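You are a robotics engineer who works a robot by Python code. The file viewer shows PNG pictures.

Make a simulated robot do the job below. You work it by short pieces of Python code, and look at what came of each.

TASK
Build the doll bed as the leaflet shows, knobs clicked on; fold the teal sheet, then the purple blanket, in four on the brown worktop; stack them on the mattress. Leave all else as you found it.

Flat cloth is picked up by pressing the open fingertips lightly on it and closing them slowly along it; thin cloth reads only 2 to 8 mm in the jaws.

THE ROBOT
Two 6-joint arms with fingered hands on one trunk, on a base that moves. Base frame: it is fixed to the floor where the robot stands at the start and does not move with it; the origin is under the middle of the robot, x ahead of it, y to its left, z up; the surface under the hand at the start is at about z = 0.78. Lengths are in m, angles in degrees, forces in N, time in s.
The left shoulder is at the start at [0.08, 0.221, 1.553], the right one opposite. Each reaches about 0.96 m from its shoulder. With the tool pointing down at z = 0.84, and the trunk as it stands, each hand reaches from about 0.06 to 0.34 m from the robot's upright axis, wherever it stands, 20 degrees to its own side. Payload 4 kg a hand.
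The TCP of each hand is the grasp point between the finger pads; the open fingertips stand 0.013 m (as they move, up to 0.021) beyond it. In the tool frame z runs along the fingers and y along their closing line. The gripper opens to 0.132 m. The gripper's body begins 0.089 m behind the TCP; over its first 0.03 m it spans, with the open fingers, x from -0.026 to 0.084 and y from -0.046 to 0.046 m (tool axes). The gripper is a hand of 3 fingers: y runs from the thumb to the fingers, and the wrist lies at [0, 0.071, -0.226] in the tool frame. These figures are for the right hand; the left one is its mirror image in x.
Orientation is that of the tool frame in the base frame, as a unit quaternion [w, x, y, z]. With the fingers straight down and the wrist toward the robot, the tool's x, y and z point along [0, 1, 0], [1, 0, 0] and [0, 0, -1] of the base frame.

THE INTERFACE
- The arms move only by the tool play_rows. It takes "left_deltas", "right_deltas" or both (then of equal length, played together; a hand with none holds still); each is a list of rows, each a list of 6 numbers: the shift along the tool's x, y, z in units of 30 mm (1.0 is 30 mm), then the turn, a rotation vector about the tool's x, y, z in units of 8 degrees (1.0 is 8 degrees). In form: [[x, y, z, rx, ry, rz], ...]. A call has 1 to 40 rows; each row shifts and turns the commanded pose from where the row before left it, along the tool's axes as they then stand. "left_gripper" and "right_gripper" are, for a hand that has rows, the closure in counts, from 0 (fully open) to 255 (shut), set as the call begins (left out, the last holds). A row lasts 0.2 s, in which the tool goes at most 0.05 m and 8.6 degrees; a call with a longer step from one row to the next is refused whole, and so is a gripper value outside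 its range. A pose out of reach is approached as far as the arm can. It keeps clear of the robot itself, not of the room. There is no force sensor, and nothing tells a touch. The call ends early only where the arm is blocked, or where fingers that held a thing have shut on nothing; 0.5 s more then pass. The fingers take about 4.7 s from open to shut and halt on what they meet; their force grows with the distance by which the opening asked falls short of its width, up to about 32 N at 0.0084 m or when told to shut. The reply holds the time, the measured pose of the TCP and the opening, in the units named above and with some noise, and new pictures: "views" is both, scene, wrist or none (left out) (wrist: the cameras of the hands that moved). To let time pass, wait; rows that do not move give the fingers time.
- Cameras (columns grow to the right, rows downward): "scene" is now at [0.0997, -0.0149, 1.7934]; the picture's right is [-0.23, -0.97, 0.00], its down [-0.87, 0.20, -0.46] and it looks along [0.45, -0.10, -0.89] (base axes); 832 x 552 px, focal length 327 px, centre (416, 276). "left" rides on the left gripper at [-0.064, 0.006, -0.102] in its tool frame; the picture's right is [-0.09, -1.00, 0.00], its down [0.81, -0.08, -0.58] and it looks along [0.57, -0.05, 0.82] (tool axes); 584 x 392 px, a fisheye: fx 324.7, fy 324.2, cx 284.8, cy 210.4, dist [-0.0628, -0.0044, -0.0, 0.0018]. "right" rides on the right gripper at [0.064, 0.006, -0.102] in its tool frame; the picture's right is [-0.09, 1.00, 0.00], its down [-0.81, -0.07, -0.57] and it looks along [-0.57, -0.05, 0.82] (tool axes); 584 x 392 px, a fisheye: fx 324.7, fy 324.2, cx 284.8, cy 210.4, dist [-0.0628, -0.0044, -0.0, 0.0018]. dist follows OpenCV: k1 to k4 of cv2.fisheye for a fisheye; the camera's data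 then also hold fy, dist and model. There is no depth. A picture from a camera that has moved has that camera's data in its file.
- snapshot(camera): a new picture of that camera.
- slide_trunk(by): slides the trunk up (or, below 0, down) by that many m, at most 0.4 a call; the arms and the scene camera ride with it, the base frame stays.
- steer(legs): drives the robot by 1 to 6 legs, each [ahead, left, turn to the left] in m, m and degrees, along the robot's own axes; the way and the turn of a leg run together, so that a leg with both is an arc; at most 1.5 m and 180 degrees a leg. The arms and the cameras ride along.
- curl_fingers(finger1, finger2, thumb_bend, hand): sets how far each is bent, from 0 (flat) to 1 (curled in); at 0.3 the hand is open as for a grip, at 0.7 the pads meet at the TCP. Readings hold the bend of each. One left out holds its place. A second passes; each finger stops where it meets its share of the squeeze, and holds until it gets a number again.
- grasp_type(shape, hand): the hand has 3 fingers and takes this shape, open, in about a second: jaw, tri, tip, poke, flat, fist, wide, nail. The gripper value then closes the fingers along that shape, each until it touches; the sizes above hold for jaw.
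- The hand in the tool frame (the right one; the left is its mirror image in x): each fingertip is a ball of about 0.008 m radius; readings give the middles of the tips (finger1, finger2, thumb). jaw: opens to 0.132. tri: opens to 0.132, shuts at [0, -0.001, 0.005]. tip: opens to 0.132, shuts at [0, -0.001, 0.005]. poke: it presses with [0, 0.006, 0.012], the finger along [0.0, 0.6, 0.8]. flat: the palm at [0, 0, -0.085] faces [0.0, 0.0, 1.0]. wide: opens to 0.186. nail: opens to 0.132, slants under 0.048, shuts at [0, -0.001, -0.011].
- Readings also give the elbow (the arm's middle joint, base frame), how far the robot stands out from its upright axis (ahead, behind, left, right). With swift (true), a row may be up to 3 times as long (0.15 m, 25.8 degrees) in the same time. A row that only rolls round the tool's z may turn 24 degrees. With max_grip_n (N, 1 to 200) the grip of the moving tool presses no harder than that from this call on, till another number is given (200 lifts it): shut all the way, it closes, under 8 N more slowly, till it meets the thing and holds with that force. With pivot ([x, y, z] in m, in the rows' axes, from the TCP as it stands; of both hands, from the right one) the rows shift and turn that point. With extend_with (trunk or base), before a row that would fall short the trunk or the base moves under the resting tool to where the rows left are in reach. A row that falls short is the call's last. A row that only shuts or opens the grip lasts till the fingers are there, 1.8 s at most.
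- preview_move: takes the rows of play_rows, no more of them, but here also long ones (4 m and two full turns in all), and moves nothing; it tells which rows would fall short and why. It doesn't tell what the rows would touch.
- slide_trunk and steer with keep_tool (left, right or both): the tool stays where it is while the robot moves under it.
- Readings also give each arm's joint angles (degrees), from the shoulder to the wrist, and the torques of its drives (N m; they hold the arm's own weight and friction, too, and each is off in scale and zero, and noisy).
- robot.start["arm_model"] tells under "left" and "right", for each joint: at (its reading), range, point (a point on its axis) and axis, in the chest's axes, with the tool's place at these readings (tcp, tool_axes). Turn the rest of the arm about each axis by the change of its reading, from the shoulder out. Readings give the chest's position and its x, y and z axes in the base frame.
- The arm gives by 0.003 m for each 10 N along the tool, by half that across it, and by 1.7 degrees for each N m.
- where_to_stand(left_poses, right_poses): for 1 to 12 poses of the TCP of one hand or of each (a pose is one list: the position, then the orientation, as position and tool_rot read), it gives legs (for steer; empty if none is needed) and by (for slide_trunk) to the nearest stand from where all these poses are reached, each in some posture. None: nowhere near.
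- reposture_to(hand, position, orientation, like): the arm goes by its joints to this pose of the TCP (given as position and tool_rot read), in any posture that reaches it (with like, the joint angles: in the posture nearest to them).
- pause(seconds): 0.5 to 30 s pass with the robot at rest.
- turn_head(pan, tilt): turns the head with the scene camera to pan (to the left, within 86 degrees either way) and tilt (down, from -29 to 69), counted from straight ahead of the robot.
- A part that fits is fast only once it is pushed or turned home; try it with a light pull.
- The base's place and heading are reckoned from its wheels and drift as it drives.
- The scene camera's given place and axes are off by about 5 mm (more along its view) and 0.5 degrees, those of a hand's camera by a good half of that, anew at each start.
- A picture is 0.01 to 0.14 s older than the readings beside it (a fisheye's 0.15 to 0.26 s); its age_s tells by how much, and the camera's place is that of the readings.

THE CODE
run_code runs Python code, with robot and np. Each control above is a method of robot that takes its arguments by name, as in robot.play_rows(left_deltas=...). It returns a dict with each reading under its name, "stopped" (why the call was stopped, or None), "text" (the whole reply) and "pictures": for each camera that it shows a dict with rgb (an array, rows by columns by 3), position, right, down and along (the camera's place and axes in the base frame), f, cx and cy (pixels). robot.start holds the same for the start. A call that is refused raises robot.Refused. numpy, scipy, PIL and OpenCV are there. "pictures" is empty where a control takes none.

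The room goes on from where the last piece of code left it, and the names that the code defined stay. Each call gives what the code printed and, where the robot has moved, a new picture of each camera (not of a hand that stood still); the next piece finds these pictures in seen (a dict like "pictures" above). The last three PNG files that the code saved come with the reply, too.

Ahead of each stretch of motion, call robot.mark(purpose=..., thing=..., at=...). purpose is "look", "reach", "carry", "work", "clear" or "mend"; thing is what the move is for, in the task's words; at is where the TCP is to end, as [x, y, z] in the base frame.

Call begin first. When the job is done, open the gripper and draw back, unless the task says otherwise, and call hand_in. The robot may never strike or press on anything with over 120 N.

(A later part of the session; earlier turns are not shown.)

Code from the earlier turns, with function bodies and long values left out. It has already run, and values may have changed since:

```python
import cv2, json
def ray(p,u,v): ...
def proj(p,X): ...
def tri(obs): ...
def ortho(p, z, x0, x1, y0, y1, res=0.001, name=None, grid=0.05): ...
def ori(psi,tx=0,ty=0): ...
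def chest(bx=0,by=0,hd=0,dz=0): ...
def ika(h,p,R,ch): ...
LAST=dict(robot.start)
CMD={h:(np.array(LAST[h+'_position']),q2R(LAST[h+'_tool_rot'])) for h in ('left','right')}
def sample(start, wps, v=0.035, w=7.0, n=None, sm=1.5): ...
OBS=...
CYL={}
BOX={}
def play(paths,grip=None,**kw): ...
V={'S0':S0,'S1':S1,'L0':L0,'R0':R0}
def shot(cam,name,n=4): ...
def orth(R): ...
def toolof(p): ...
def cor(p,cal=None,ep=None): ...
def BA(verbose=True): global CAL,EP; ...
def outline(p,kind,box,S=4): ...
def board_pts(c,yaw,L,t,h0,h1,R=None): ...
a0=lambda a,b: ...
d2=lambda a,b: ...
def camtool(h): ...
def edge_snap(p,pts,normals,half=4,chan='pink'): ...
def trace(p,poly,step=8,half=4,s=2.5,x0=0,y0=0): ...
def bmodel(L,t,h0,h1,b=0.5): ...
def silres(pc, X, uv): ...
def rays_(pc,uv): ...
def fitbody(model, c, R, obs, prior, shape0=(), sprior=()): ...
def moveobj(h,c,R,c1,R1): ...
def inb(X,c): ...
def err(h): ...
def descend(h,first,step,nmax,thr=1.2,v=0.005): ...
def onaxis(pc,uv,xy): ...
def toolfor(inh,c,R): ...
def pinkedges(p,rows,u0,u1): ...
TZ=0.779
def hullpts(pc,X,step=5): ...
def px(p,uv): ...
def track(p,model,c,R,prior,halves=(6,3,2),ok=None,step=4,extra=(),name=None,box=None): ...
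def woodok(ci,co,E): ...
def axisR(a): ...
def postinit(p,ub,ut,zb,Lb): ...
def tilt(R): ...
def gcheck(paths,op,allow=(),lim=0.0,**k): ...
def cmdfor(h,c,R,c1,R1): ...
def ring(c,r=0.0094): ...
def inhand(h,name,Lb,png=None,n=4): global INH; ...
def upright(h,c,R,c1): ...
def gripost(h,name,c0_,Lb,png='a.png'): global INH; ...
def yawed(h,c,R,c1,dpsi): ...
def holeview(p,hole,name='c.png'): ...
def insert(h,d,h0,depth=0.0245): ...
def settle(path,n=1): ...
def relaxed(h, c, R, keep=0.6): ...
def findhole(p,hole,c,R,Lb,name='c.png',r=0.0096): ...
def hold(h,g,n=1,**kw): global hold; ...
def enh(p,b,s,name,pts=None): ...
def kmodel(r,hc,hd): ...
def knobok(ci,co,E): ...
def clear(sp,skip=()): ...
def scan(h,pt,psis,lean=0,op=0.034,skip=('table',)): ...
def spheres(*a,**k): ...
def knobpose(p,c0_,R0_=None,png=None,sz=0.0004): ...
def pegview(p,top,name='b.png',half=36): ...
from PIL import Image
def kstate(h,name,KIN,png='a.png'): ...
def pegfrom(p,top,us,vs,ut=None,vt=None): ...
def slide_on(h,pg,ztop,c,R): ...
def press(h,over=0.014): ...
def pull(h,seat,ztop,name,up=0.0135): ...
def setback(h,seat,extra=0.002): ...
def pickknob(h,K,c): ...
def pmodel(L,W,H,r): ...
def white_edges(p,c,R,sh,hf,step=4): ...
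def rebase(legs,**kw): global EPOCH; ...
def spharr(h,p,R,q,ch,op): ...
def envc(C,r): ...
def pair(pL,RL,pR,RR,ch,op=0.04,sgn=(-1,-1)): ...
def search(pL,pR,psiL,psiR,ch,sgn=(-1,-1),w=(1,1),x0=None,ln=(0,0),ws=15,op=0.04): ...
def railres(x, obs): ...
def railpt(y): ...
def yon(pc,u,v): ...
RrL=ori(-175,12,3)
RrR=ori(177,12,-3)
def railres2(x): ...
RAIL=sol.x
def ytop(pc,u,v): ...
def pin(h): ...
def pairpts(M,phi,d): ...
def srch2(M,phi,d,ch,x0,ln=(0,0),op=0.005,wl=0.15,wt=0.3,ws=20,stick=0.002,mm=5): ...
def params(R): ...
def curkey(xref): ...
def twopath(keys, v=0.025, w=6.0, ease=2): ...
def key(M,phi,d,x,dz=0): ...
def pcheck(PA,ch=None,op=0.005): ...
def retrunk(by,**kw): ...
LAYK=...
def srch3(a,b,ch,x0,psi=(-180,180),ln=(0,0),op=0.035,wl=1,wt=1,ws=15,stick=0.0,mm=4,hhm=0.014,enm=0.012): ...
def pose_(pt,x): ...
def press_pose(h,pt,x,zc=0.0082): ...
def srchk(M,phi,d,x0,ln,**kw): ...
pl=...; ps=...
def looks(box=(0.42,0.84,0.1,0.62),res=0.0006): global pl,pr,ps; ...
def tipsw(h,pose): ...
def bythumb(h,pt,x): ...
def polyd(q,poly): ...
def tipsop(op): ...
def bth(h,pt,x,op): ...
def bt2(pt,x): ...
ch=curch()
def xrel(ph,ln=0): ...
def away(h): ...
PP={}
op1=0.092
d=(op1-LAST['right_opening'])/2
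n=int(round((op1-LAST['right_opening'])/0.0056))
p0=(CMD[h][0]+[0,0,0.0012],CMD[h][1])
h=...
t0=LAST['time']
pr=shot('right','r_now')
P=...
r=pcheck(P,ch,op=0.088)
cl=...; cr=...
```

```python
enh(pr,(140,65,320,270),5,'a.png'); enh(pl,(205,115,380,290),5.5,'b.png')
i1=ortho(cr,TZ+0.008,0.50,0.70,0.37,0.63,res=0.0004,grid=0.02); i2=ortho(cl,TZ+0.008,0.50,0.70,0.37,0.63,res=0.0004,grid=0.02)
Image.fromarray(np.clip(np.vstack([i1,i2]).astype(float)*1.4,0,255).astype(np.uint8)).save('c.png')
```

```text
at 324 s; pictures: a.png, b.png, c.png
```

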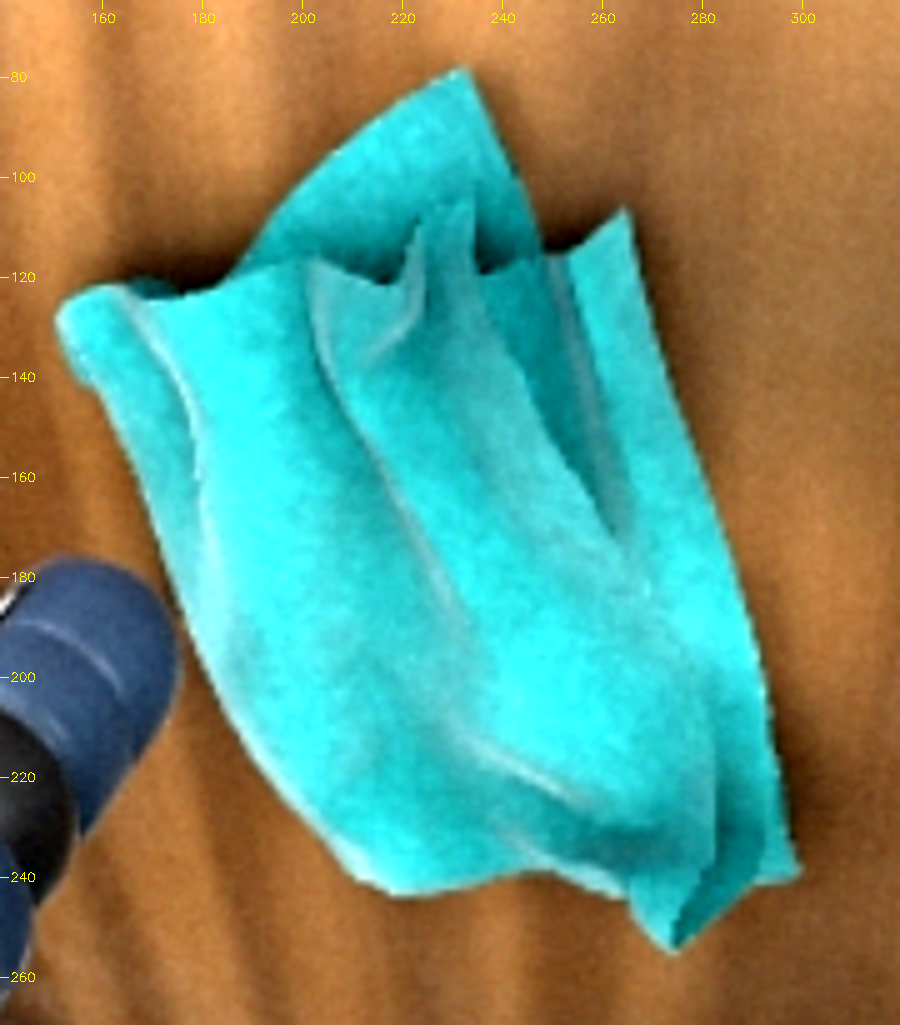

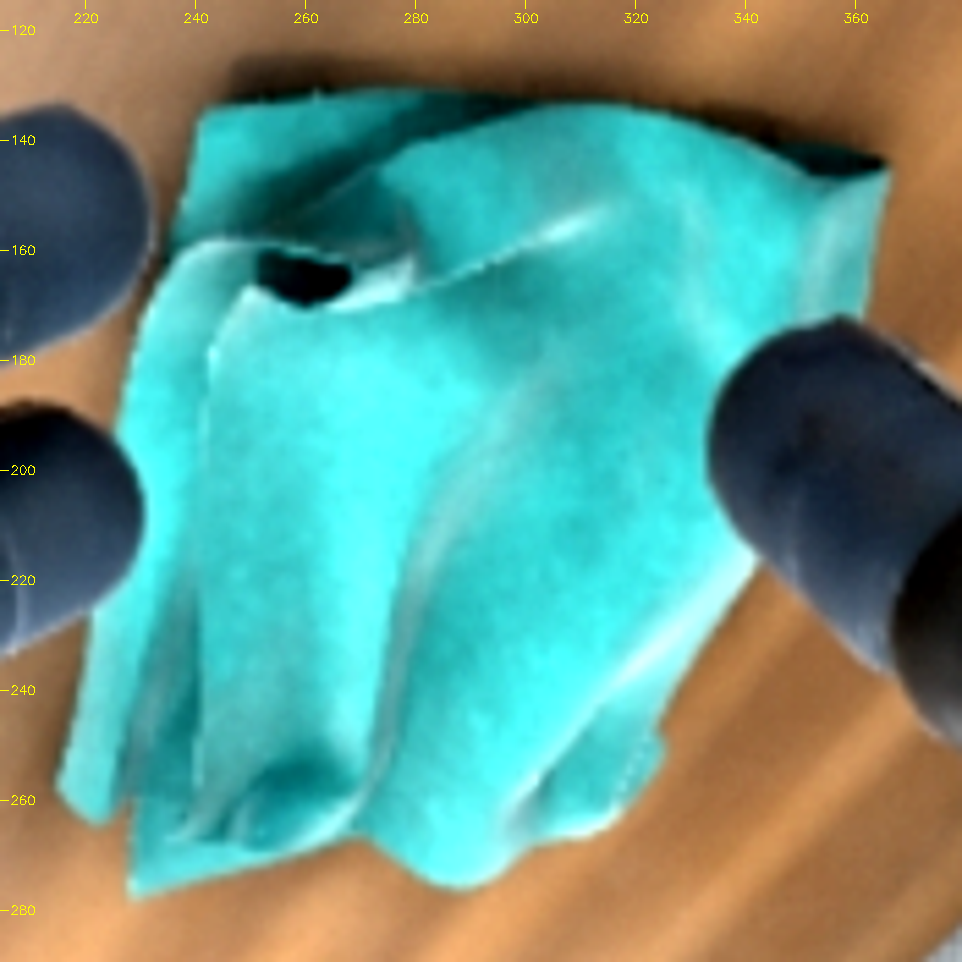

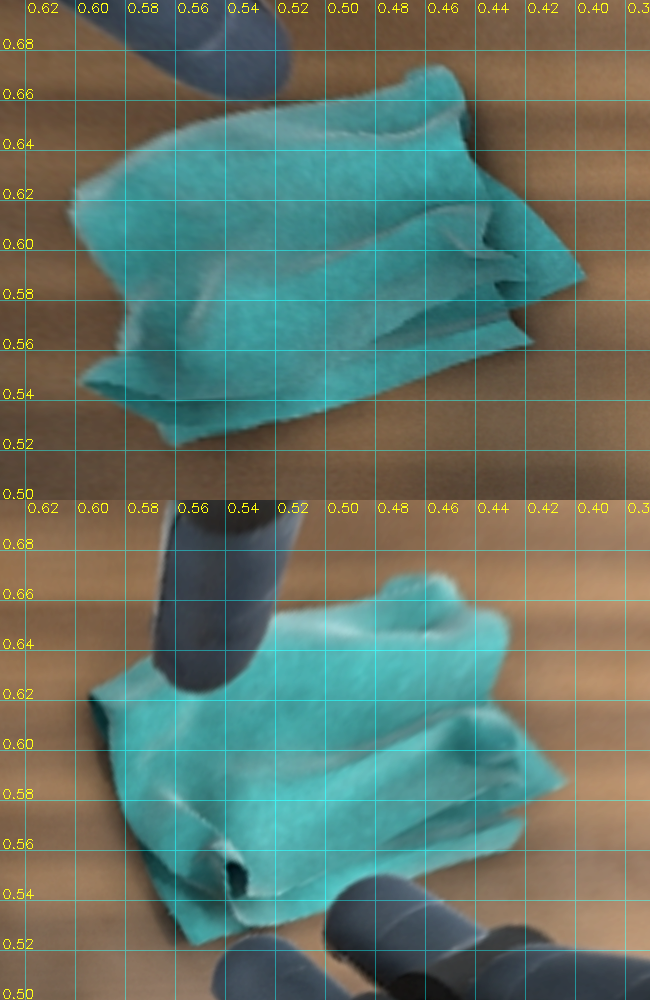

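```python
for nm,a,b in [('topL',(270,159),(274,255)),('topL2',(279,165),(274,255)),('botL',(241,134),(300,239)),('T',(228,278),(232,78)),("T'",(222,265),(265,106)),("B'",(236,267),(234,104)),('pleat',(270,259),(202,116)),('ridgeR',(286,276),(164,121)),('endR',(318,261),(151,128)),('creaseL',(366,145),(217,244))]:
    X,e=tri([(cl,*a),(cr,*b)]); print(nm,np.round(X,4),e)
print(OBS); print(CYL); print(BOX)
print(np.round(np.array(LAYK),3))
```

```text
topL [0.5402 0.5556 0.8171] [array([1.5, 0.7]), array([ 1.2, -0.2])]
topL2 [0.5434 0.555  0.8194] [array([-3.4, -1.5]), array([-2.6,  0.6])]
botL [0.5203 0.5548 0.7913] [array([0.7, 0.3]), array([ 0.6, -0.1])]
T [0.5908 0.3977 0.7819] [array([0.6, 0.3]), array([ 0.9, -0.2])]
T' [0.5678 0.4187 0.7855] [array([-4.1, -1.5]), array([-5.7,  1. ])]
B' [0.5887 0.4195 0.7847] [array([0.2, 0.1]), array([ 0.3, -0.1])]
pleat [0.621  0.4381 0.7795] [array([0.1, 0. ]), array([ 0.1, -0. ])]
ridgeR [0.6438 0.434  0.7976] [array([3.5, 2.3]), array([ 4.9, -1.7])]
endR [0.6754 0.4553 0.7827] [array([0.8, 0.6]), array([ 1.1, -0.4])]
creaseL [0.6149 0.5954 0.7942] [array([-1.7, -1. ]), array([-1.3,  0.5])]
{'shelf': ([np.float64(-0.12313591212450947), np.float64(0.3083522050357345), np.float64(1.0683299888829303)], [0, 0.78, np.float64(1.0923299888829303)]), 'leaf': ([-0.12, 0.32, 1.09], [0, 0.76, 1.18]), 'purple': ([-0.09, -0.24, 1.04], [0, 0.008, 1.21]), 'rail': ([-0.078, -0.275, 1.19], [0, 0.295, 1.21]), 'leaf2': ([-0.09, 0.32, 1.18], [0, 0.76, 1.26]), 'leaf3': ([-0.06, 0.32, 1.26], [0, 0.76, 1.39]), 'music': ([-0.95, 0.452, 0.7], [-0.42, 0.76, 0.855])}
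{'post1': (0.4865, 0.1248, 0.935, 0.011), 'post2': (0.493, -0.168, 0.893, 0.011), 'post3': (0.6635, -0.1648, 0.893, 0.011), 'post4': (0.653, 0.13, 0.935, 0.011)}
{'pillow': ([0.522, 0.058, 0.8], [0.622, 0.112, 0.835])}
[[   0.56     0.27     0.912   90.       0.185    0.    -115.473   -0.516   15.113  204.499   -0.794   -8.651]
 [   0.556    0.303    0.879   91.       0.185    0.    -105.265   -5.848   11.688  208.103    2.115   -0.859]
 [   0.558    0.335    0.85    92.       0.185    0.     -97.03   -11.172   10.5    211.239    0.253    1.393]
 [   0.565    0.38     0.812   92.       0.185    0.     -96.619  -13.469    9.794  215.656   -3.156    5.495]
 [   0.566    0.405    0.799   92.       0.185    0.     -91.349  -14.48     5.86   220.314  -11.28     8.865]]
at 324 s; pictures: none, as the robot has not moved
```

```python
def byfing(h,pt,x):
    R_=ori(*x); return (np.array(pt)-R_@np.array(LAST[h+'_fingertips'])[:2].mean(0)-np.array(err(h)[0])/1000,R_)
xl_=(-157,8,0)
wp=[byfing('left',[0.549,0.557,0.842],xl_),byfing('left',[0.541,0.555,0.818],xl_),byfing('left',[0.533,0.552,0.803],xl_),byfing('left',[0.531,0.551,0.7895],xl_)]
P=sample(CMD['left'],wp[:1],v=0.025,w=6)[:-1]; P+=sample(P[-1],wp,v=0.012,w=6)
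r=pcheck({'left':P,'right':[CMD['right']]*len(P)},ch,op=0.04); print(np.round(tipsw('left',P[-1]),4))
if r[:,0].min()>3 and r[:,1].min()>0.005:
    robot.mark(purpose='work',thing='teal sheet',at=[float(v) for v in P[-1][0]])
    play({'left':settle(P,2)}); print(err('left'),np.round(tipsw('left',camtool('left')),4))
    p1=shot('left','l1')
    robot.mark(purpose='clear',thing='teal sheet',at=[0.53,0.56,0.89])
    P=sample(CMD['left'],[(CMD['left'][0]+[0,0,0.03],CMD['left'][1]),(CMD['left'][0]+[-0.01,0.0,0.085],ori(-157,10,0))],n=5)
    play({'left':settle(P)})
    looks((0.42,0.84,0.2,0.72)); cl=cor(pl); cr=cor(pr); cs=cor(ps)
    enh(pr,(140,65,320,270),5,'a.png')
```

```text
12 rows; margin 4.2 @0, hand-hand 0.077 @11, room 0.055 @5
[[0.5239 0.5638 0.7914]
 [0.5337 0.541  0.7906]
 [0.5792 0.5738 0.8001]]
(array([ 1.9, -1. , -0.4]), array([ 0.14,  0.31, -0.23])) [[0.5258 0.563  0.7912]
 [0.5368 0.5403 0.7908]
 [0.5811 0.5727 0.7996]]
at 329 s; pictures: scene, left, b.png, c.png, a.png
```

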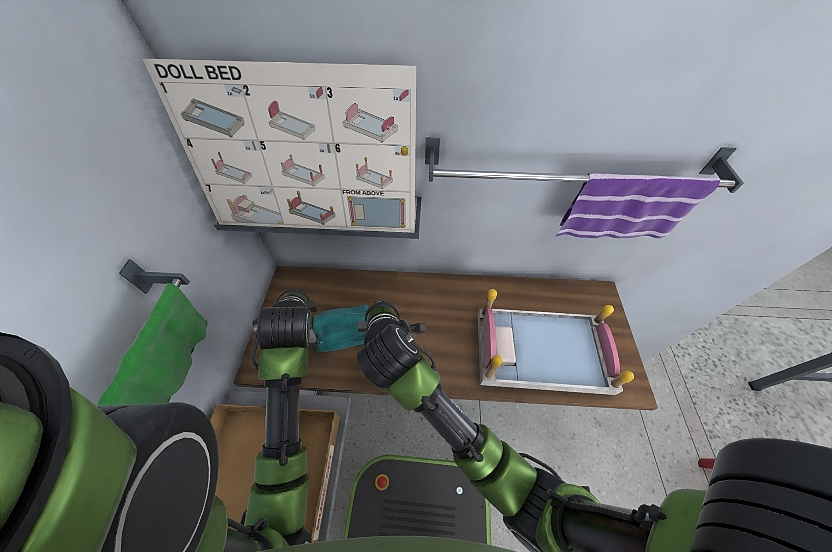

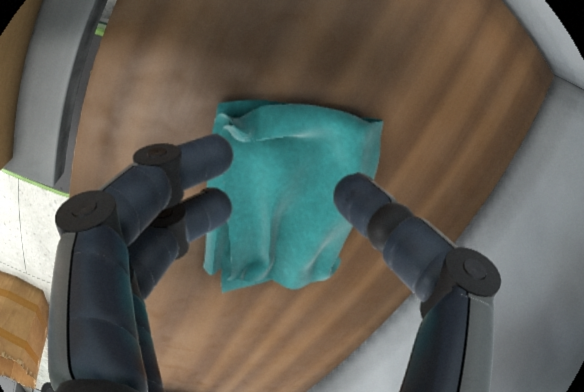

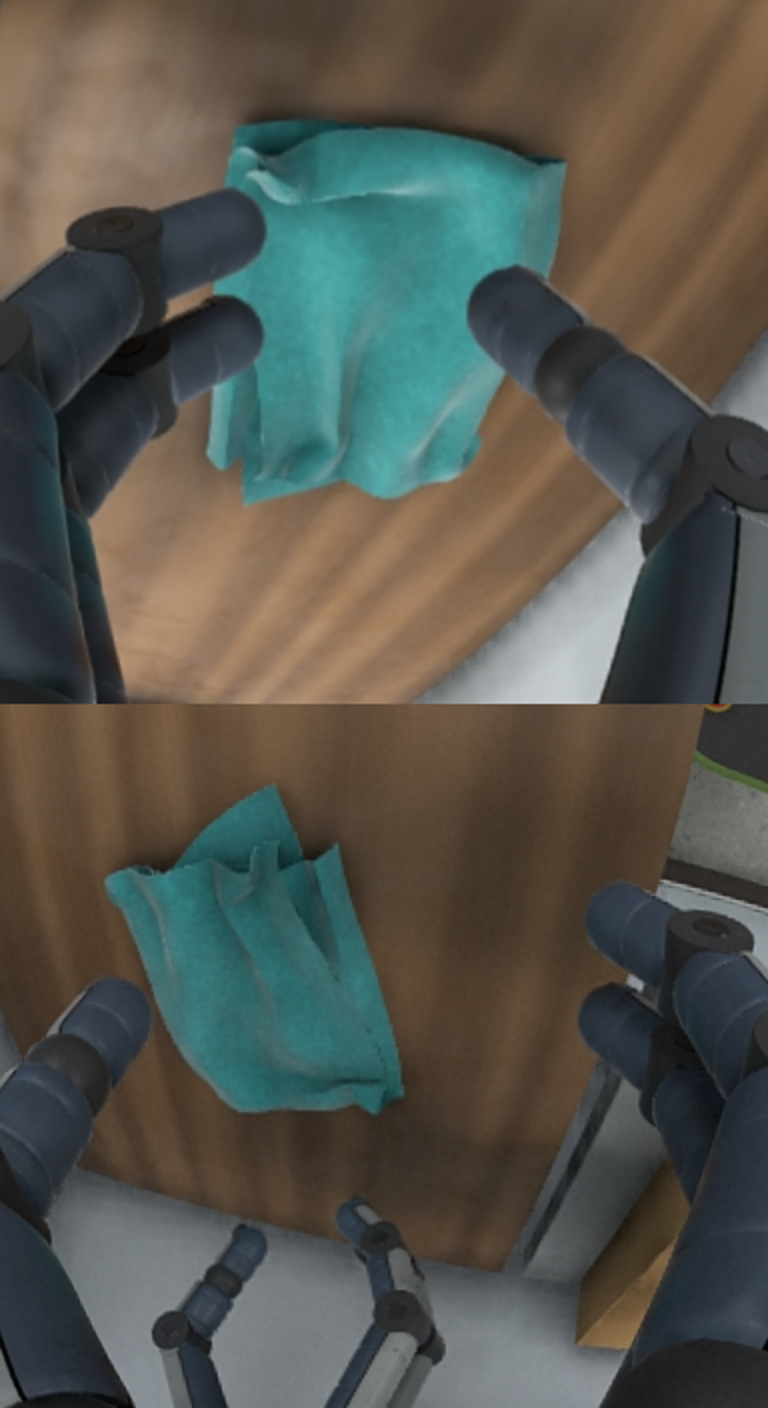

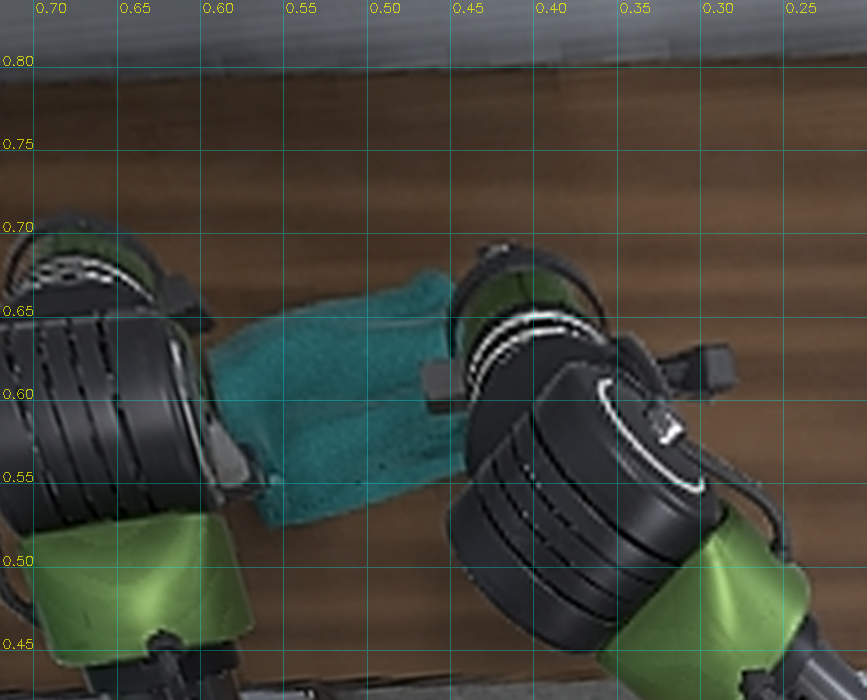

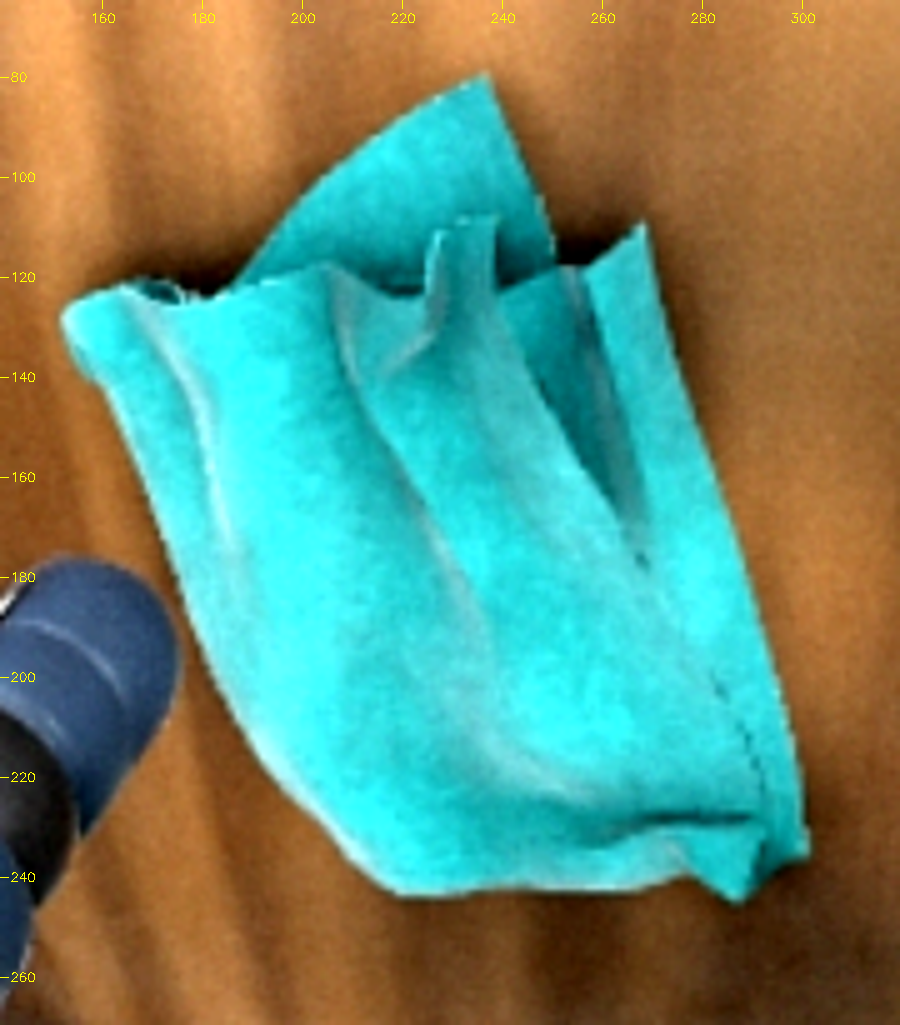

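```python
ps=shot('scene','s_purple0',8); cs=cor(ps)
enh(ps,(545,160,745,255),5,'a.png'); enh(ps,(550,165,615,250),12,'b.png')
print(params(RrL),params(RrR))
print([k for k in V.keys()])
```

```text
[-175.   12.    3.] [177.  12.  -3.]
['S0', 'S1', 'L0', 'R0', 'S2', 'L1', 'R1', 'L2', 'R2', 'S3', 'L3', 'L4', 'R3', 'S4', 'L5', 'R4', 'L6', 'R5', 'L7', 'R6', 'R7', 'L8', 'S5', 'R8', 'R9', 'R10', 'L9', 'S6', 'R11', 'L10', 'R12', 'R13', 'L11', 'R14', 'L12', 'R15', 'R16', 'L13', 'R17', 'R18', 'L14', 'R19', 'L15', 'L16', 'L17', 'L18', 'R20', 'L19', 'R21', 'R22', 'R23', 'R24', 'R25', 'L20', 'L21', 'L22', 'L23', 'L24', 'L25', 'L26', 'L27', 'L28', 'L29', 'L30', 'R26', 'L31', 'R27', 'L32', 'R28', 'L33', 'R29', 'R30', 'R31', 'R32', 'R33', 'R34', 'R35', 'Lx', 'R36', 'R37', 'L40', 'R38', 'L41', 'L42', 'L43', 'L44', 'L45', 'L46', 'L47', 'L48', 'L49', 'L50', 'L51', 'L52', 'L53', 'L54', 'L55', 'S7', 'L56', 'S8', 'L57', 'L58', 'L59', 'L60', 'R39', 'S9', 'L61', 'R40', 'L62', 'R41', 'L63', 'R42', 'S10', 'S11', 'L64', 'R43', 'S12', 'L65', 'R44', 'S13', 'L66', 'R45', 'S14', 'L67', 'R46', 'L68', 'R47', 'L69', 'R48', 'S15', 'L70', 'R49', 'L71', 'R50', 'R51', 'L72', 'R52', 'L73', 'R53', 'L74', 'R54', 'S16', 'L75', 'R55', 'L76', 'R56', 'R57', 'L77', 'R58', 'S17', 'L78', 'R59', 's_now', 'l_now', 'r_now', 'l1', 's_purple0']
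at 329 s; pictures: a.png, b.png
```

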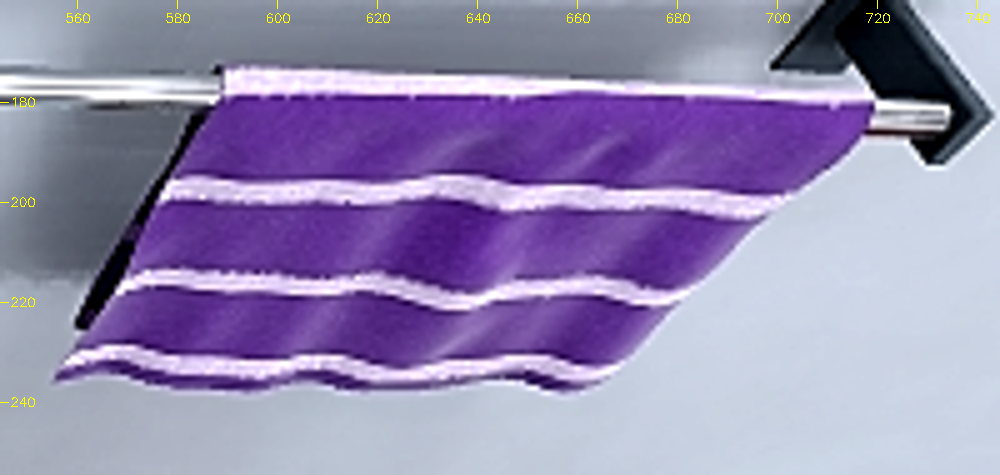

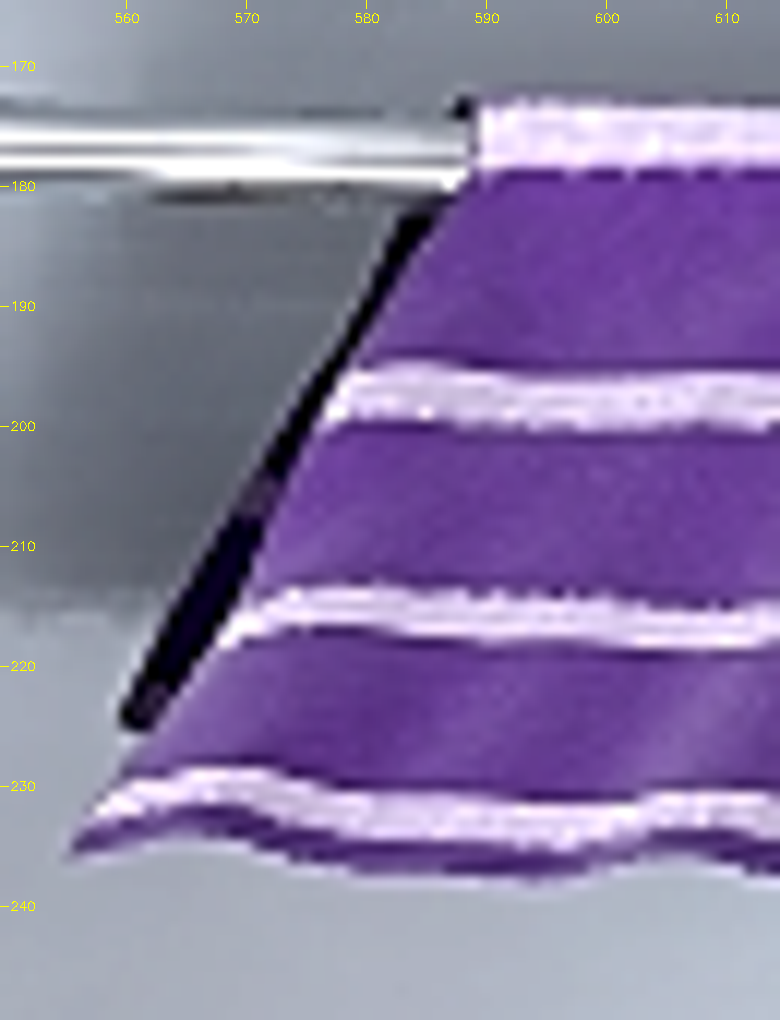

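```python
def onrail(p,u,v,du):
    d=ray(p,u,v); o=p['position']; t=(RAIL[0]+du+RAIL[2]*o[1]-o[0])/(d[0]-RAIL[2]*d[1]); return o+t*d
def ony(p,u,v,y):
    d=ray(p,u,v); o=p['position']; return o+(y-o[1])/d[1]*d
for nm,uv in [('top',(588.5,176)),('f1',(577.5,197.5)),('f2',(568.5,216.5)),('f3',(558,231.5)),('fhem',(555,236)),('b1',(582,184)),('b2',(569.5,205)),('b3',(560.5,222.5)),('bhem',(559.3,225))]:
    X=ony(cs,*uv,0.002); print(nm,np.round(X-railpt(0.002),4),np.round(onrail(cs,*uv,-0.008 if nm[0]!='b' else 0.008),4))
for uv in [(719,180),(702,200),(682,218),(667,235),(663,237),(590,236.5),(610,235.5),(630,237.5)]: print(uv,np.round(onrail(cs,*uv,-0.008),4))
# older views
for k in V:
    p=V[k]
    if p['cam']!='scene':
        c=cor(p); X=np.array([0.75,0.0,1.1]); v_=X-c['position']
        if v_@c['along']/np.linalg.norm(v_)>0.6: print(k,np.round(c['position'],2),np.round(proj(c,X)))
```

```text
top [-0.0133  0.      0.0146] [ 0.7419 -0.0008  1.2101]
f1 [-0.0145  0.     -0.0352] [ 0.7419 -0.0014  1.1588]
f2 [-0.0183  0.     -0.0825] [ 0.742  -0.0035  1.1071]
f3 [-0.0082  0.     -0.1386] [0.7418 0.0019 1.0608]
fhem [-0.0054  0.     -0.1565] [0.7417 0.0033 1.0459]
b1 [-0.0054  0.     -0.01  ] [ 0.758  -0.005   1.1789]
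b2 [ 0.0006  0.     -0.0686] [ 0.7579 -0.0018  1.1243]
b3 [ 0.0007  0.     -0.1195] [ 0.7579 -0.0018  1.0727]
bhem [ 0.0003  0.     -0.1269] [ 0.7579 -0.0019  1.0648]
(719, 180) [ 0.7497 -0.2315  1.2116]
(702, 200) [ 0.7498 -0.2347  1.1644]
(682, 218) [ 0.7496 -0.2289  1.1157]
(667, 235) [ 0.7497 -0.2306  1.0641]
(663, 237) [ 0.7495 -0.2262  1.0573]
(590, 236.5) [ 0.7443 -0.0725  1.0491]
(610, 235.5) [ 0.7457 -0.1134  1.055 ]
(630, 237.5) [ 0.7472 -0.1586  1.0513]
L60 [0.58 0.32 1.22] [337. 381.]
R39 [ 0.6  -0.06  1.23] [143. 154.]
L61 [0.7  0.3  1.33] [239. 291.]
R40 [ 0.71 -0.02  1.34] [300.  30.]
L62 [0.71 0.3  1.32] [237. 299.]
R41 [ 0.71 -0.02  1.32] [300.  27.]
L63 [0.39 0.27 1.19] [302. 403.]
at 329 s; pictures: none, as the robot has not moved
```

```python
ims=[]
for k in ['L60','L61','L62','L63','R39','R40']:
    im=np.clip(V[k]['rgb'].astype(float)*1.3,0,255).astype(np.uint8).copy(); cv2.putText(im,k,(5,20),0,0.7,(255,255,0),2); ims.append(im)
Image.fromarray(np.vstack([np.hstack(ims[i:i+2]) for i in (0,2,4)])).save('a.png')
for k in V:
    if V[k]['cam']=='scene': print(k,np.round(V[k]['position'],3),np.round(proj(cor(V[k]),np.array([0.75,0,1.1]))))
```

```text
S0 [ 0.1   -0.015  1.793] [359. 185.]
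S1 [0.105 0.048 1.816] [574. 331.]
S2 [0.225 0.006 1.723] [439. 244.]
S3 [0.226 0.006 1.723] [439. 244.]
S4 [0.225 0.006 1.723] [439. 244.]
S5 [0.225 0.006 1.723] [439. 244.]
S6 [0.225 0.006 1.723] [439. 244.]
S7 [0.226 0.005 1.723] [439. 244.]
S8 [0.226 0.156 1.723] [500. 249.]
S9 [0.226 0.154 1.723] [500. 249.]
S10 [0.226 0.154 1.723] [500. 248.]
S11 [0.225 0.154 1.603] [511. 213.]
S12 [0.226 0.156 1.603] [512. 213.]
S13 [0.226 0.267 1.603] [565. 216.]
S14 [0.226 0.268 1.603] [565. 216.]
S15 [0.225 0.266 1.603] [565. 216.]
S16 [0.226 0.266 1.603] [565. 216.]
S17 [0.226 0.266 1.603] [565. 216.]
s_now [0.225 0.266 1.603] [565. 216.]
s_purple0 [0.225 0.266 1.603] [565. 216.]
at 329 s; pictures: a.png
```

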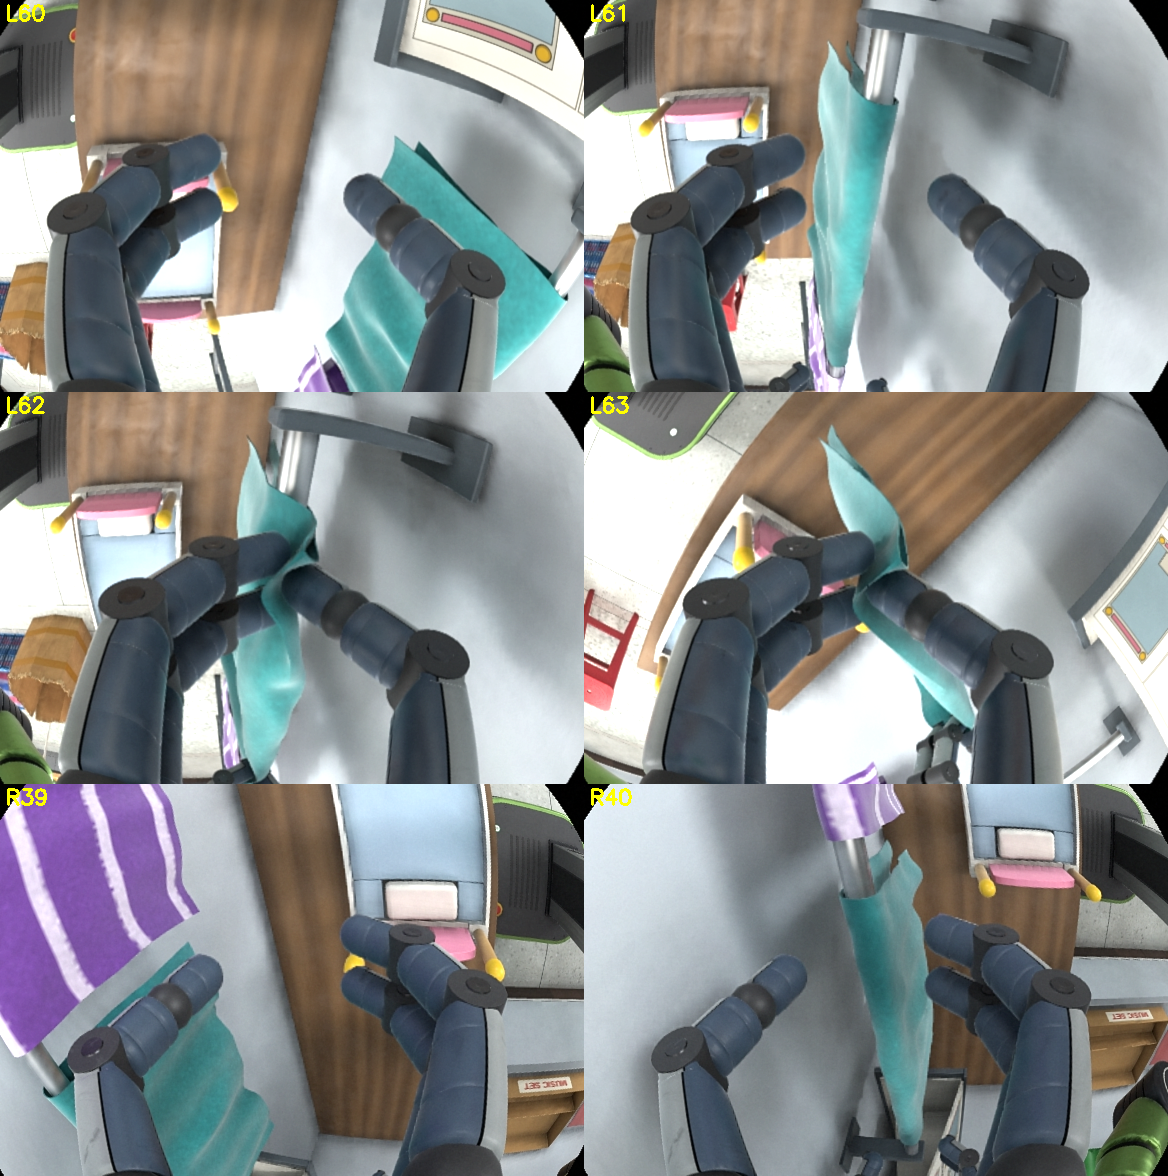

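```python
a,b=cor(V['L60']),cor(V['L61'])
print(tri([(a,396,135),(b,247,40)])); print(tri([(a,416,142),(b,263,42)]))
enh(V['L60'],(370,120,450,190),8,'a.png'); enh(V['L61'],(225,25,305,95),8,'b.png')
yL,yR=-0.021,-0.209
for by in (0.147,0.10,0.05,0.0,-0.05,-0.1):
  for dz in (-0.2,-0.08):
    c_=chest(0.1175,by,0,dz); o=[]
    for ln in (12,30):
        RL_,RR_=ori(-178,ln,0),ori(178,ln,0); ENVSKIP={'purple','rail'}
        o.append(np.round(pair(railpt(yL),RL_,railpt(yR),RR_,c_,op=0.046),3))
    print(by,dz,o)
ENVSKIP=set()
```

```text
(array([0.7354, 0.2623, 1.0485]), [array([-0.1,  0.2]), array([ 0.1, -0.2])])
(array([0.7479, 0.2628, 1.0577]), [array([ 0. , -0.1]), array([-0. ,  0.1])])
0.147 -0.2 [array([-14.271,   0.068,   0.014]), array([-14.637,   0.064,   0.028])]
0.147 -0.08 [array([-17.318,   0.068,   0.014]), array([-19.799,   0.064,   0.028])]
0.1 -0.2 [array([-11.664,   0.068,   0.014]), array([-11.875,   0.064,   0.028])]
0.1 -0.08 [array([-13.592,   0.068,   0.014]), array([-15.165,   0.064,   0.028])]
0.05 -0.2 [array([-9.059,  0.068,  0.014]), array([-9.118,  0.064,  0.028])]
0.05 -0.08 [array([-9.64 ,  0.068,  0.014]), array([-10.114,   0.064,   0.028])]
0.0 -0.2 [array([-6.525,  0.068,  0.014]), array([-6.435,  0.064,  0.028])]
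0.0 -0.08 [array([-5.69 ,  0.068,  0.014]), array([-5.01 ,  0.064,  0.028])]
-0.05 -0.2 [array([-3.942,  0.068,  0.014]), array([-3.699,  0.064,  0.028])]
-0.05 -0.08 [array([-1.733,  0.068,  0.014]), array([0.05 , 0.064, 0.028])]
-0.1 -0.2 [array([-1.199,  0.068,  0.014]), array([-0.792,  0.064,  0.028])]
-0.1 -0.08 [array([2.242, 0.068, 0.014]), array([4.986, 0.064, 0.028])]
at 329 s; pictures: a.png, b.png
```

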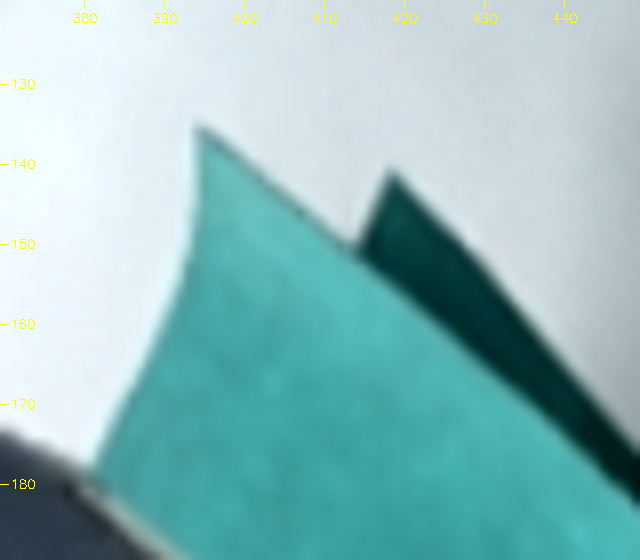

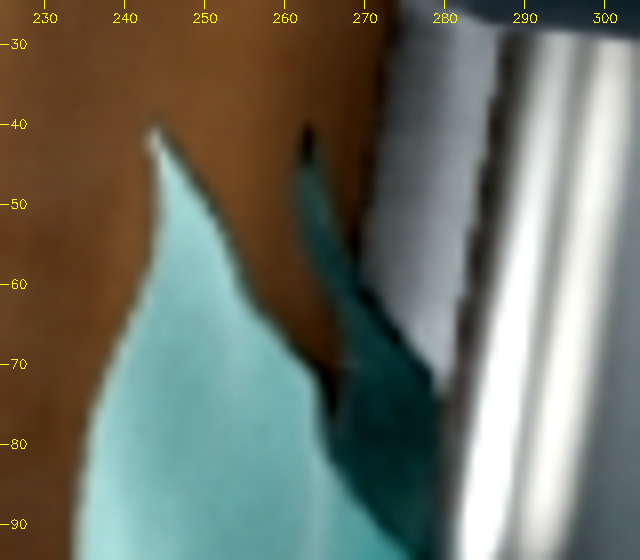

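```python
ims=[]
for k in ['L63','R42','L64','R43','L65','R44']:
    im=np.clip(V[k]['rgb'].astype(float)*1.3,0,255).astype(np.uint8).copy(); cv2.putText(im,k,(5,20),0,0.7,(255,255,0),2); ims.append(im); print(k,np.round(V[k]['tool'][0],3),np.round(params(V[k]['tool'][1])))
Image.fromarray(np.vstack([np.hstack(ims[i:i+2]) for i in (0,2,4)])).save('a.png')
ims=[ortho(cor(V[k]),TZ,0.42,0.80,0.12,0.60,res=0.0009) for k in ('S11','S12','S13','S14')]
Image.fromarray(np.vstack([np.hstack(ims[:2]),np.hstack(ims[2:])])).save('b.png')
```

```text
L63 [0.467 0.233 1.102] [-140.   18.    5.]
R42 [0.643 0.171 1.106] [-164.    6.  -11.]
L64 [0.474 0.401 0.802] [-91. -14.   6.]
R43 [0.66  0.408 0.804] [-140.  -11.    9.]
L65 [0.474 0.511 0.803] [-92. -14.   6.]
R44 [0.66  0.519 0.804] [-140.  -11.    8.]
at 329 s; pictures: a.png, b.png
```

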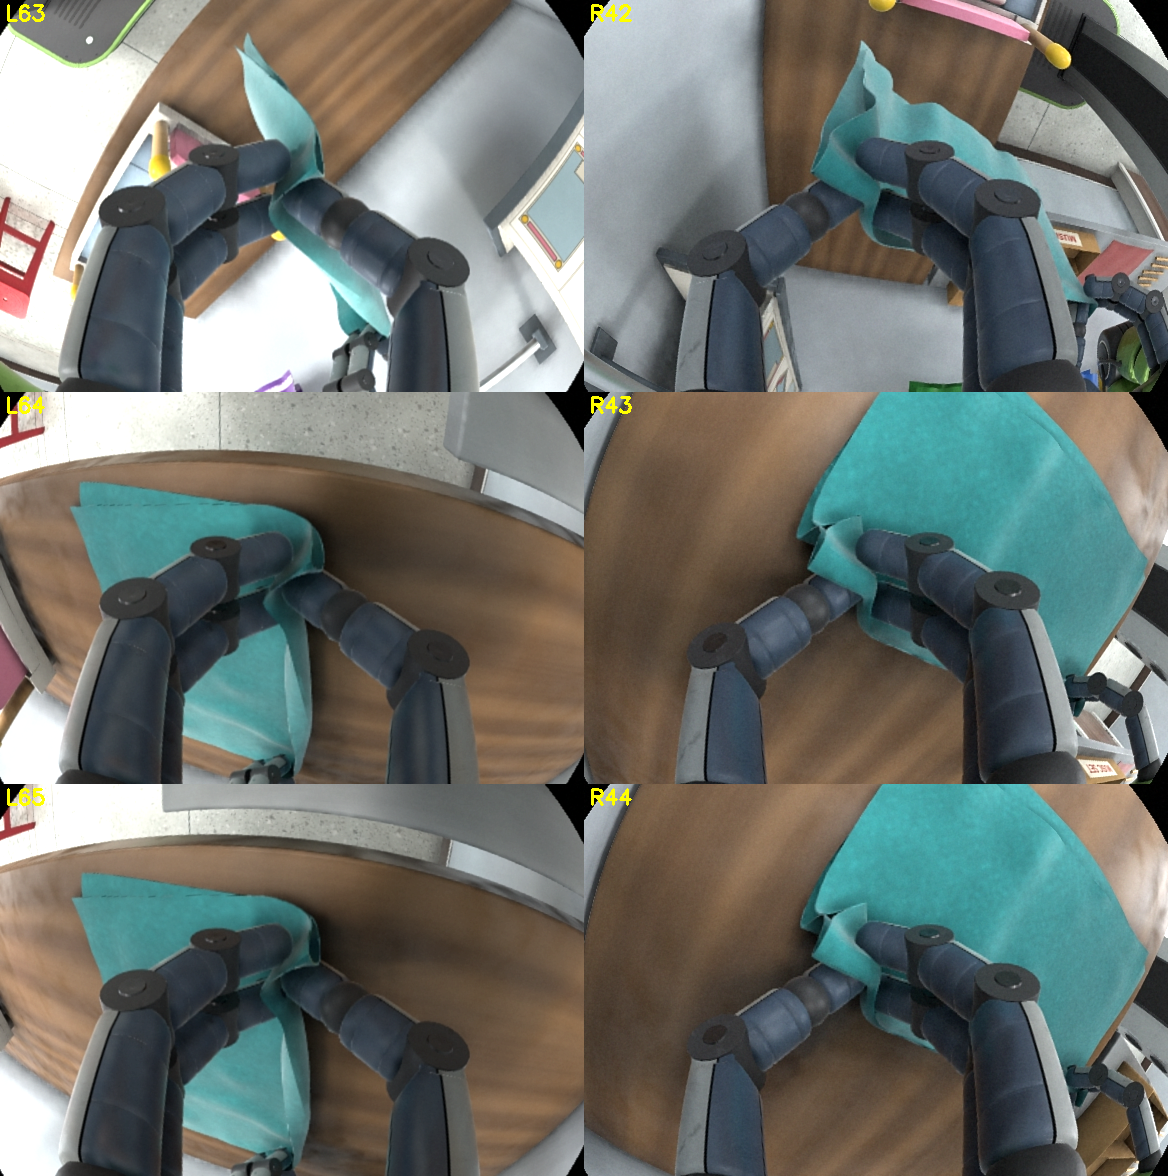

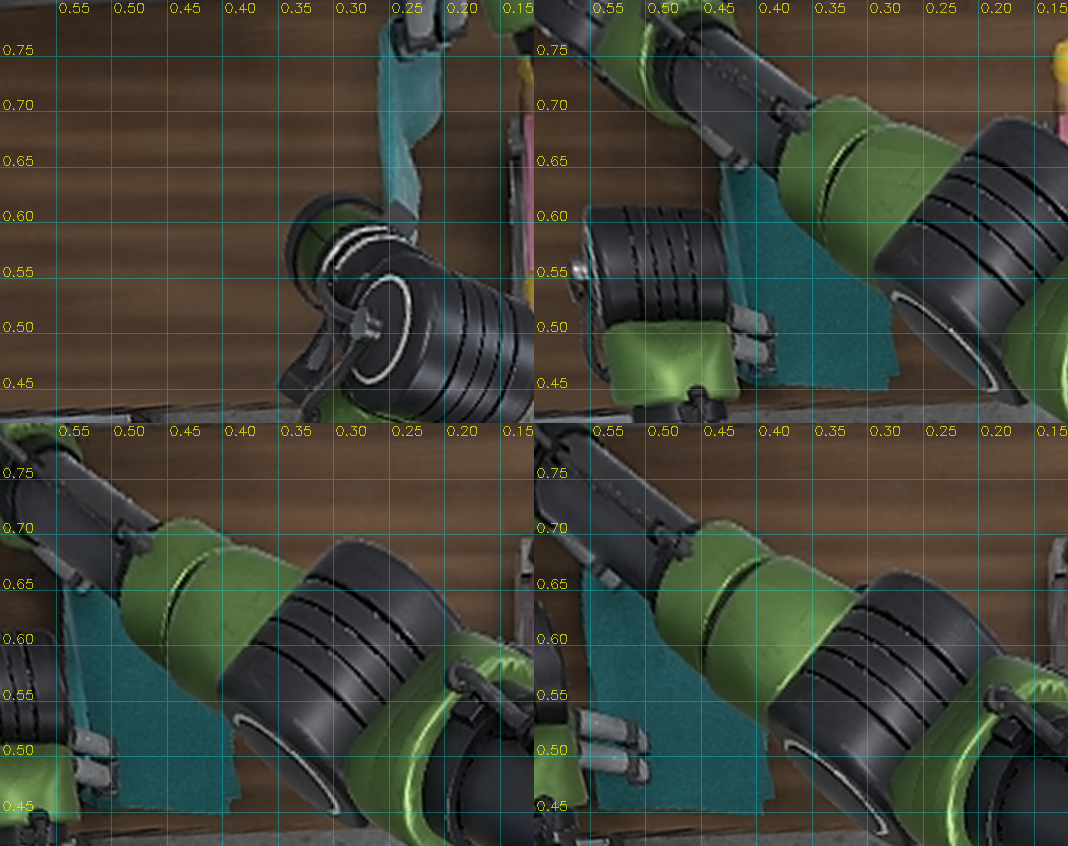

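```python
_pair0=pair if '_pair0' not in globals() else _pair0
SG=[-1,-1]
def pair(pL,RL,pR,RR,ch,op=0.04,sgn=None): return _pair0(pL,RL,pR,RR,ch,op=op,sgn=sgn or tuple(SG))
SG[:]=[-1,1]
ENVSKIP={'purple','rail'}
for by in (0.26,0.22,0.18,0.147):
  for dz in (-0.2,-0.08):
    c_=chest(0.1175,by,0,dz); o=[]
    for ln in (12,30):
        RL_,RR_=ori(-180,ln,0),ori(183,ln,0)
        o.append(np.round(pair(railpt(yL),RL_,railpt(yR),RR_,c_,op=0.046),3))
    qs,d=ika('left',railpt(yL),ori(-180,20,0),c_)
    print(by,dz,o,round(d,3),np.round(qs[0]) if qs else None)
ENVSKIP=set()
for by in (0.26,0.20,0.147):
    c_=chest(0.1175,by,0,-0.2); print('by',by)
    for M,ln in (([0.565,0.195,0.93],0),([0.565,0.352,0.80],0)):
        a_,b_=pairpts(M,90,0.188); srch3(a_,b_,c_,[-95,-5,5,265,0,0],psi=(-90,272),ln=(ln,ln),op=0.012,wl=0.3,wt=0.5)
```

```text
0.26 -0.2 [array([8.627, 0.079, 0.014]), array([9.581, 0.08 , 0.028])] 0.651 [-51.  63.   0.  63. 137.  82.  39.]
0.26 -0.08 [array([14.504,  0.071,  0.014]), array([19.054,  0.069,  0.028])] 0.656 [-51.  53.   0.  61. 136.  73.  47.]
0.22 -0.2 [array([5.717, 0.082, 0.014]), array([6.519, 0.085, 0.028])] 0.62 [-48.  58.   0.  73. 139.  85.  34.]
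0.22 -0.08 [array([11.16 ,  0.077,  0.014]), array([15.377,  0.074,  0.028])] 0.625 [-49.  48.   0.  72. 138.  76.  42.]
0.18 -0.2 [array([3.024, 0.082, 0.014]), array([3.677, 0.085, 0.028])] 0.591 [-46.  54.   0.  82. 142.  87.  30.]
0.18 -0.08 [array([7.885, 0.082, 0.014]), array([11.674,  0.08 ,  0.028])] 0.596 [-46.  43.   0.  81. 140.  77.  38.]
0.147 -0.2 [array([0.957, 0.082, 0.014]), array([1.49 , 0.085, 0.028])] 0.568 [-44.  51.   0.  88. 143.  89.  26.]
0.147 -0.08 [array([5.22 , 0.082, 0.014]), array([8.569, 0.085, 0.028])] 0.573 [-44.  40.   0.  87. 143.  79.  34.]
by 0.26
[0.471 0.195 0.93 ] [0.659 0.195 0.93 ] (9.5, 0.1, [-123.3, -4.4, 29.7, 272.0, 0.0, 0.0], 5, 0.046, 0.023)
[0.471 0.352 0.8  ] [0.659 0.352 0.8  ] (1.3, 0.0, [-100.5, -4.9, 10.2, 271.2, 2.7, 3.3], 5, 0.032, 0.012)
by 0.2
[0.471 0.195 0.93 ] [0.659 0.195 0.93 ] (8.0, 0.1, [-119.8, -4.9, 27.8, 272.0, 0.0, -0.0], 5, 0.07, 0.023)
[0.471 0.352 0.8  ] [0.659 0.352 0.8  ] (0.5, 0.0, [-96.1, -2.6, 6.1, 271.0, 2.6, 3.3], 5, 0.027, 0.012)
by 0.147
[0.471 0.195 0.93 ] [0.659 0.195 0.93 ] (6.4, 0.0, [-116.0, -4.8, 25.4, 272.0, 0.0, -0.0], 5, 0.09, 0.023)
[0.471 0.352 0.8  ] [0.659 0.352 0.8  ] (0.1, 0.0, [-91.8, -0.7, 1.7, 271.1, 2.8, 3.1], 5, 0.022, 0.012)
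at 329 s; pictures: none, as the robot has not moved
```

```python
import time
t_=time.time()
for by,dz in ((0.26,-0.08),(0.26,-0.12),(0.26,-0.16),(0.20,-0.10),(0.20,-0.14)):
    c_=chest(0.1175,by,0,dz); print('by',by,dz)
    for M,ph,ln in (([0.59,0.19,1.11],60,0),([0.585,0.195,0.93],88,0),([0.575,0.352,0.80],90,0)):
        a_,b_=pairpts(M,ph,0.188); srch3(a_,b_,c_,[-185+ph,-5,10,180+ph,0,0],psi=(-180+ph,183+ph),ln=(ln,ln),op=0.012,wl=0.15,wt=0.15,ws=10)
print(time.time()-t_)
```

```text
by 0.26 -0.08
[0.5086 0.237  1.11  ] [0.6714 0.143  1.11  ] (1.8, 0.0, [-124.0, 1.5, 31.0, 242.7, 1.9, 9.8], 5, 0.088, 0.012)
[0.4911 0.1983 0.93  ] [0.6789 0.1917 0.93  ] (2.0, 0.0, [-97.2, -13.6, 25.4, 270.8, 1.6, 1.3], 5, 0.014, 0.012)
[0.481 0.352 0.8  ] [0.669 0.352 0.8  ] (0.1, 0.0, [-90.0, -0.7, 2.0, 272.8, 5.2, 1.1], 9, 0.014, 0.012)
by 0.26 -0.12
[0.5086 0.237  1.11  ] [0.6714 0.143  1.11  ] (2.3, 0.0, [-124.4, 3.4, 35.6, 242.7, 1.2, 10.0], 5, 0.082, 0.012)
[0.4911 0.1983 0.93  ] [0.6789 0.1917 0.93  ] (3.0, 0.0, [-98.9, -17.0, 29.7, 271.1, 0.1, 1.6], 5, 0.03, 0.012)
[0.481 0.352 0.8  ] [0.669 0.352 0.8  ] (0.2, 0.0, [-90.3, -2.8, 3.6, 273.1, 5.3, 0.7], 5, 0.014, 0.012)
by 0.26 -0.16
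[0.5086 0.237  1.11  ] [0.6714 0.143  1.11  ] (2.9, 0.0, [-124.6, 8.7, 38.1, 242.1, 2.7, 9.3], 5, 0.08, 0.012)
[0.4911 0.1983 0.93  ] [0.6789 0.1917 0.93  ] (4.2, 0.0, [-101.2, -17.2, 37.1, 270.9, 0.1, 1.6], 5, 0.037, 0.012)
[0.481 0.352 0.8  ] [0.669 0.352 0.8  ] (0.3, 0.0, [-91.7, -4.4, 10.0, 272.8, 2.8, 5.8], 5, 0.017, 0.012)
by 0.2 -0.1
[0.5086 0.237  1.11  ] [0.6714 0.143  1.11  ] (1.7, 0.0, [-124.6, 6.8, 27.3, 242.7, 1.2, 10.0], 5, 0.097, 0.012)
[0.4911 0.1983 0.93  ] [0.6789 0.1917 0.93  ] (1.9, 0.0, [-96.6, -13.5, 24.3, 271.3, -0.1, 1.7], 5, 0.04, 0.012)
[0.481 0.352 0.8  ] [0.669 0.352 0.8  ] (0.1, 0.0, [-90.0, -0.2, 0.5, 272.8, 3.2, 5.1], 10, 0.014, 0.012)
by 0.2 -0.14
[0.5086 0.237  1.11  ] [0.6714 0.143  1.11  ] (2.7, 0.1, [-124.5, 16.7, 27.9, 243.4, -0.1, 10.7], 5, 0.086, 0.012)
[0.4911 0.1983 0.93  ] [0.6789 0.1917 0.93  ] (2.7, 0.0, [-98.9, -13.8, 31.2, 271.0, 0.1, 1.6], 5, 0.055, 0.012)
[0.481 0.352 0.8  ] [0.669 0.352 0.8  ] (0.1, 0.0, [-90.1, 0.0, 2.3, 272.7, 4.6, 2.6], 6, 0.014, 0.012)
13.446332693099976
at 329 s; pictures: none, as the robot has not moved
```

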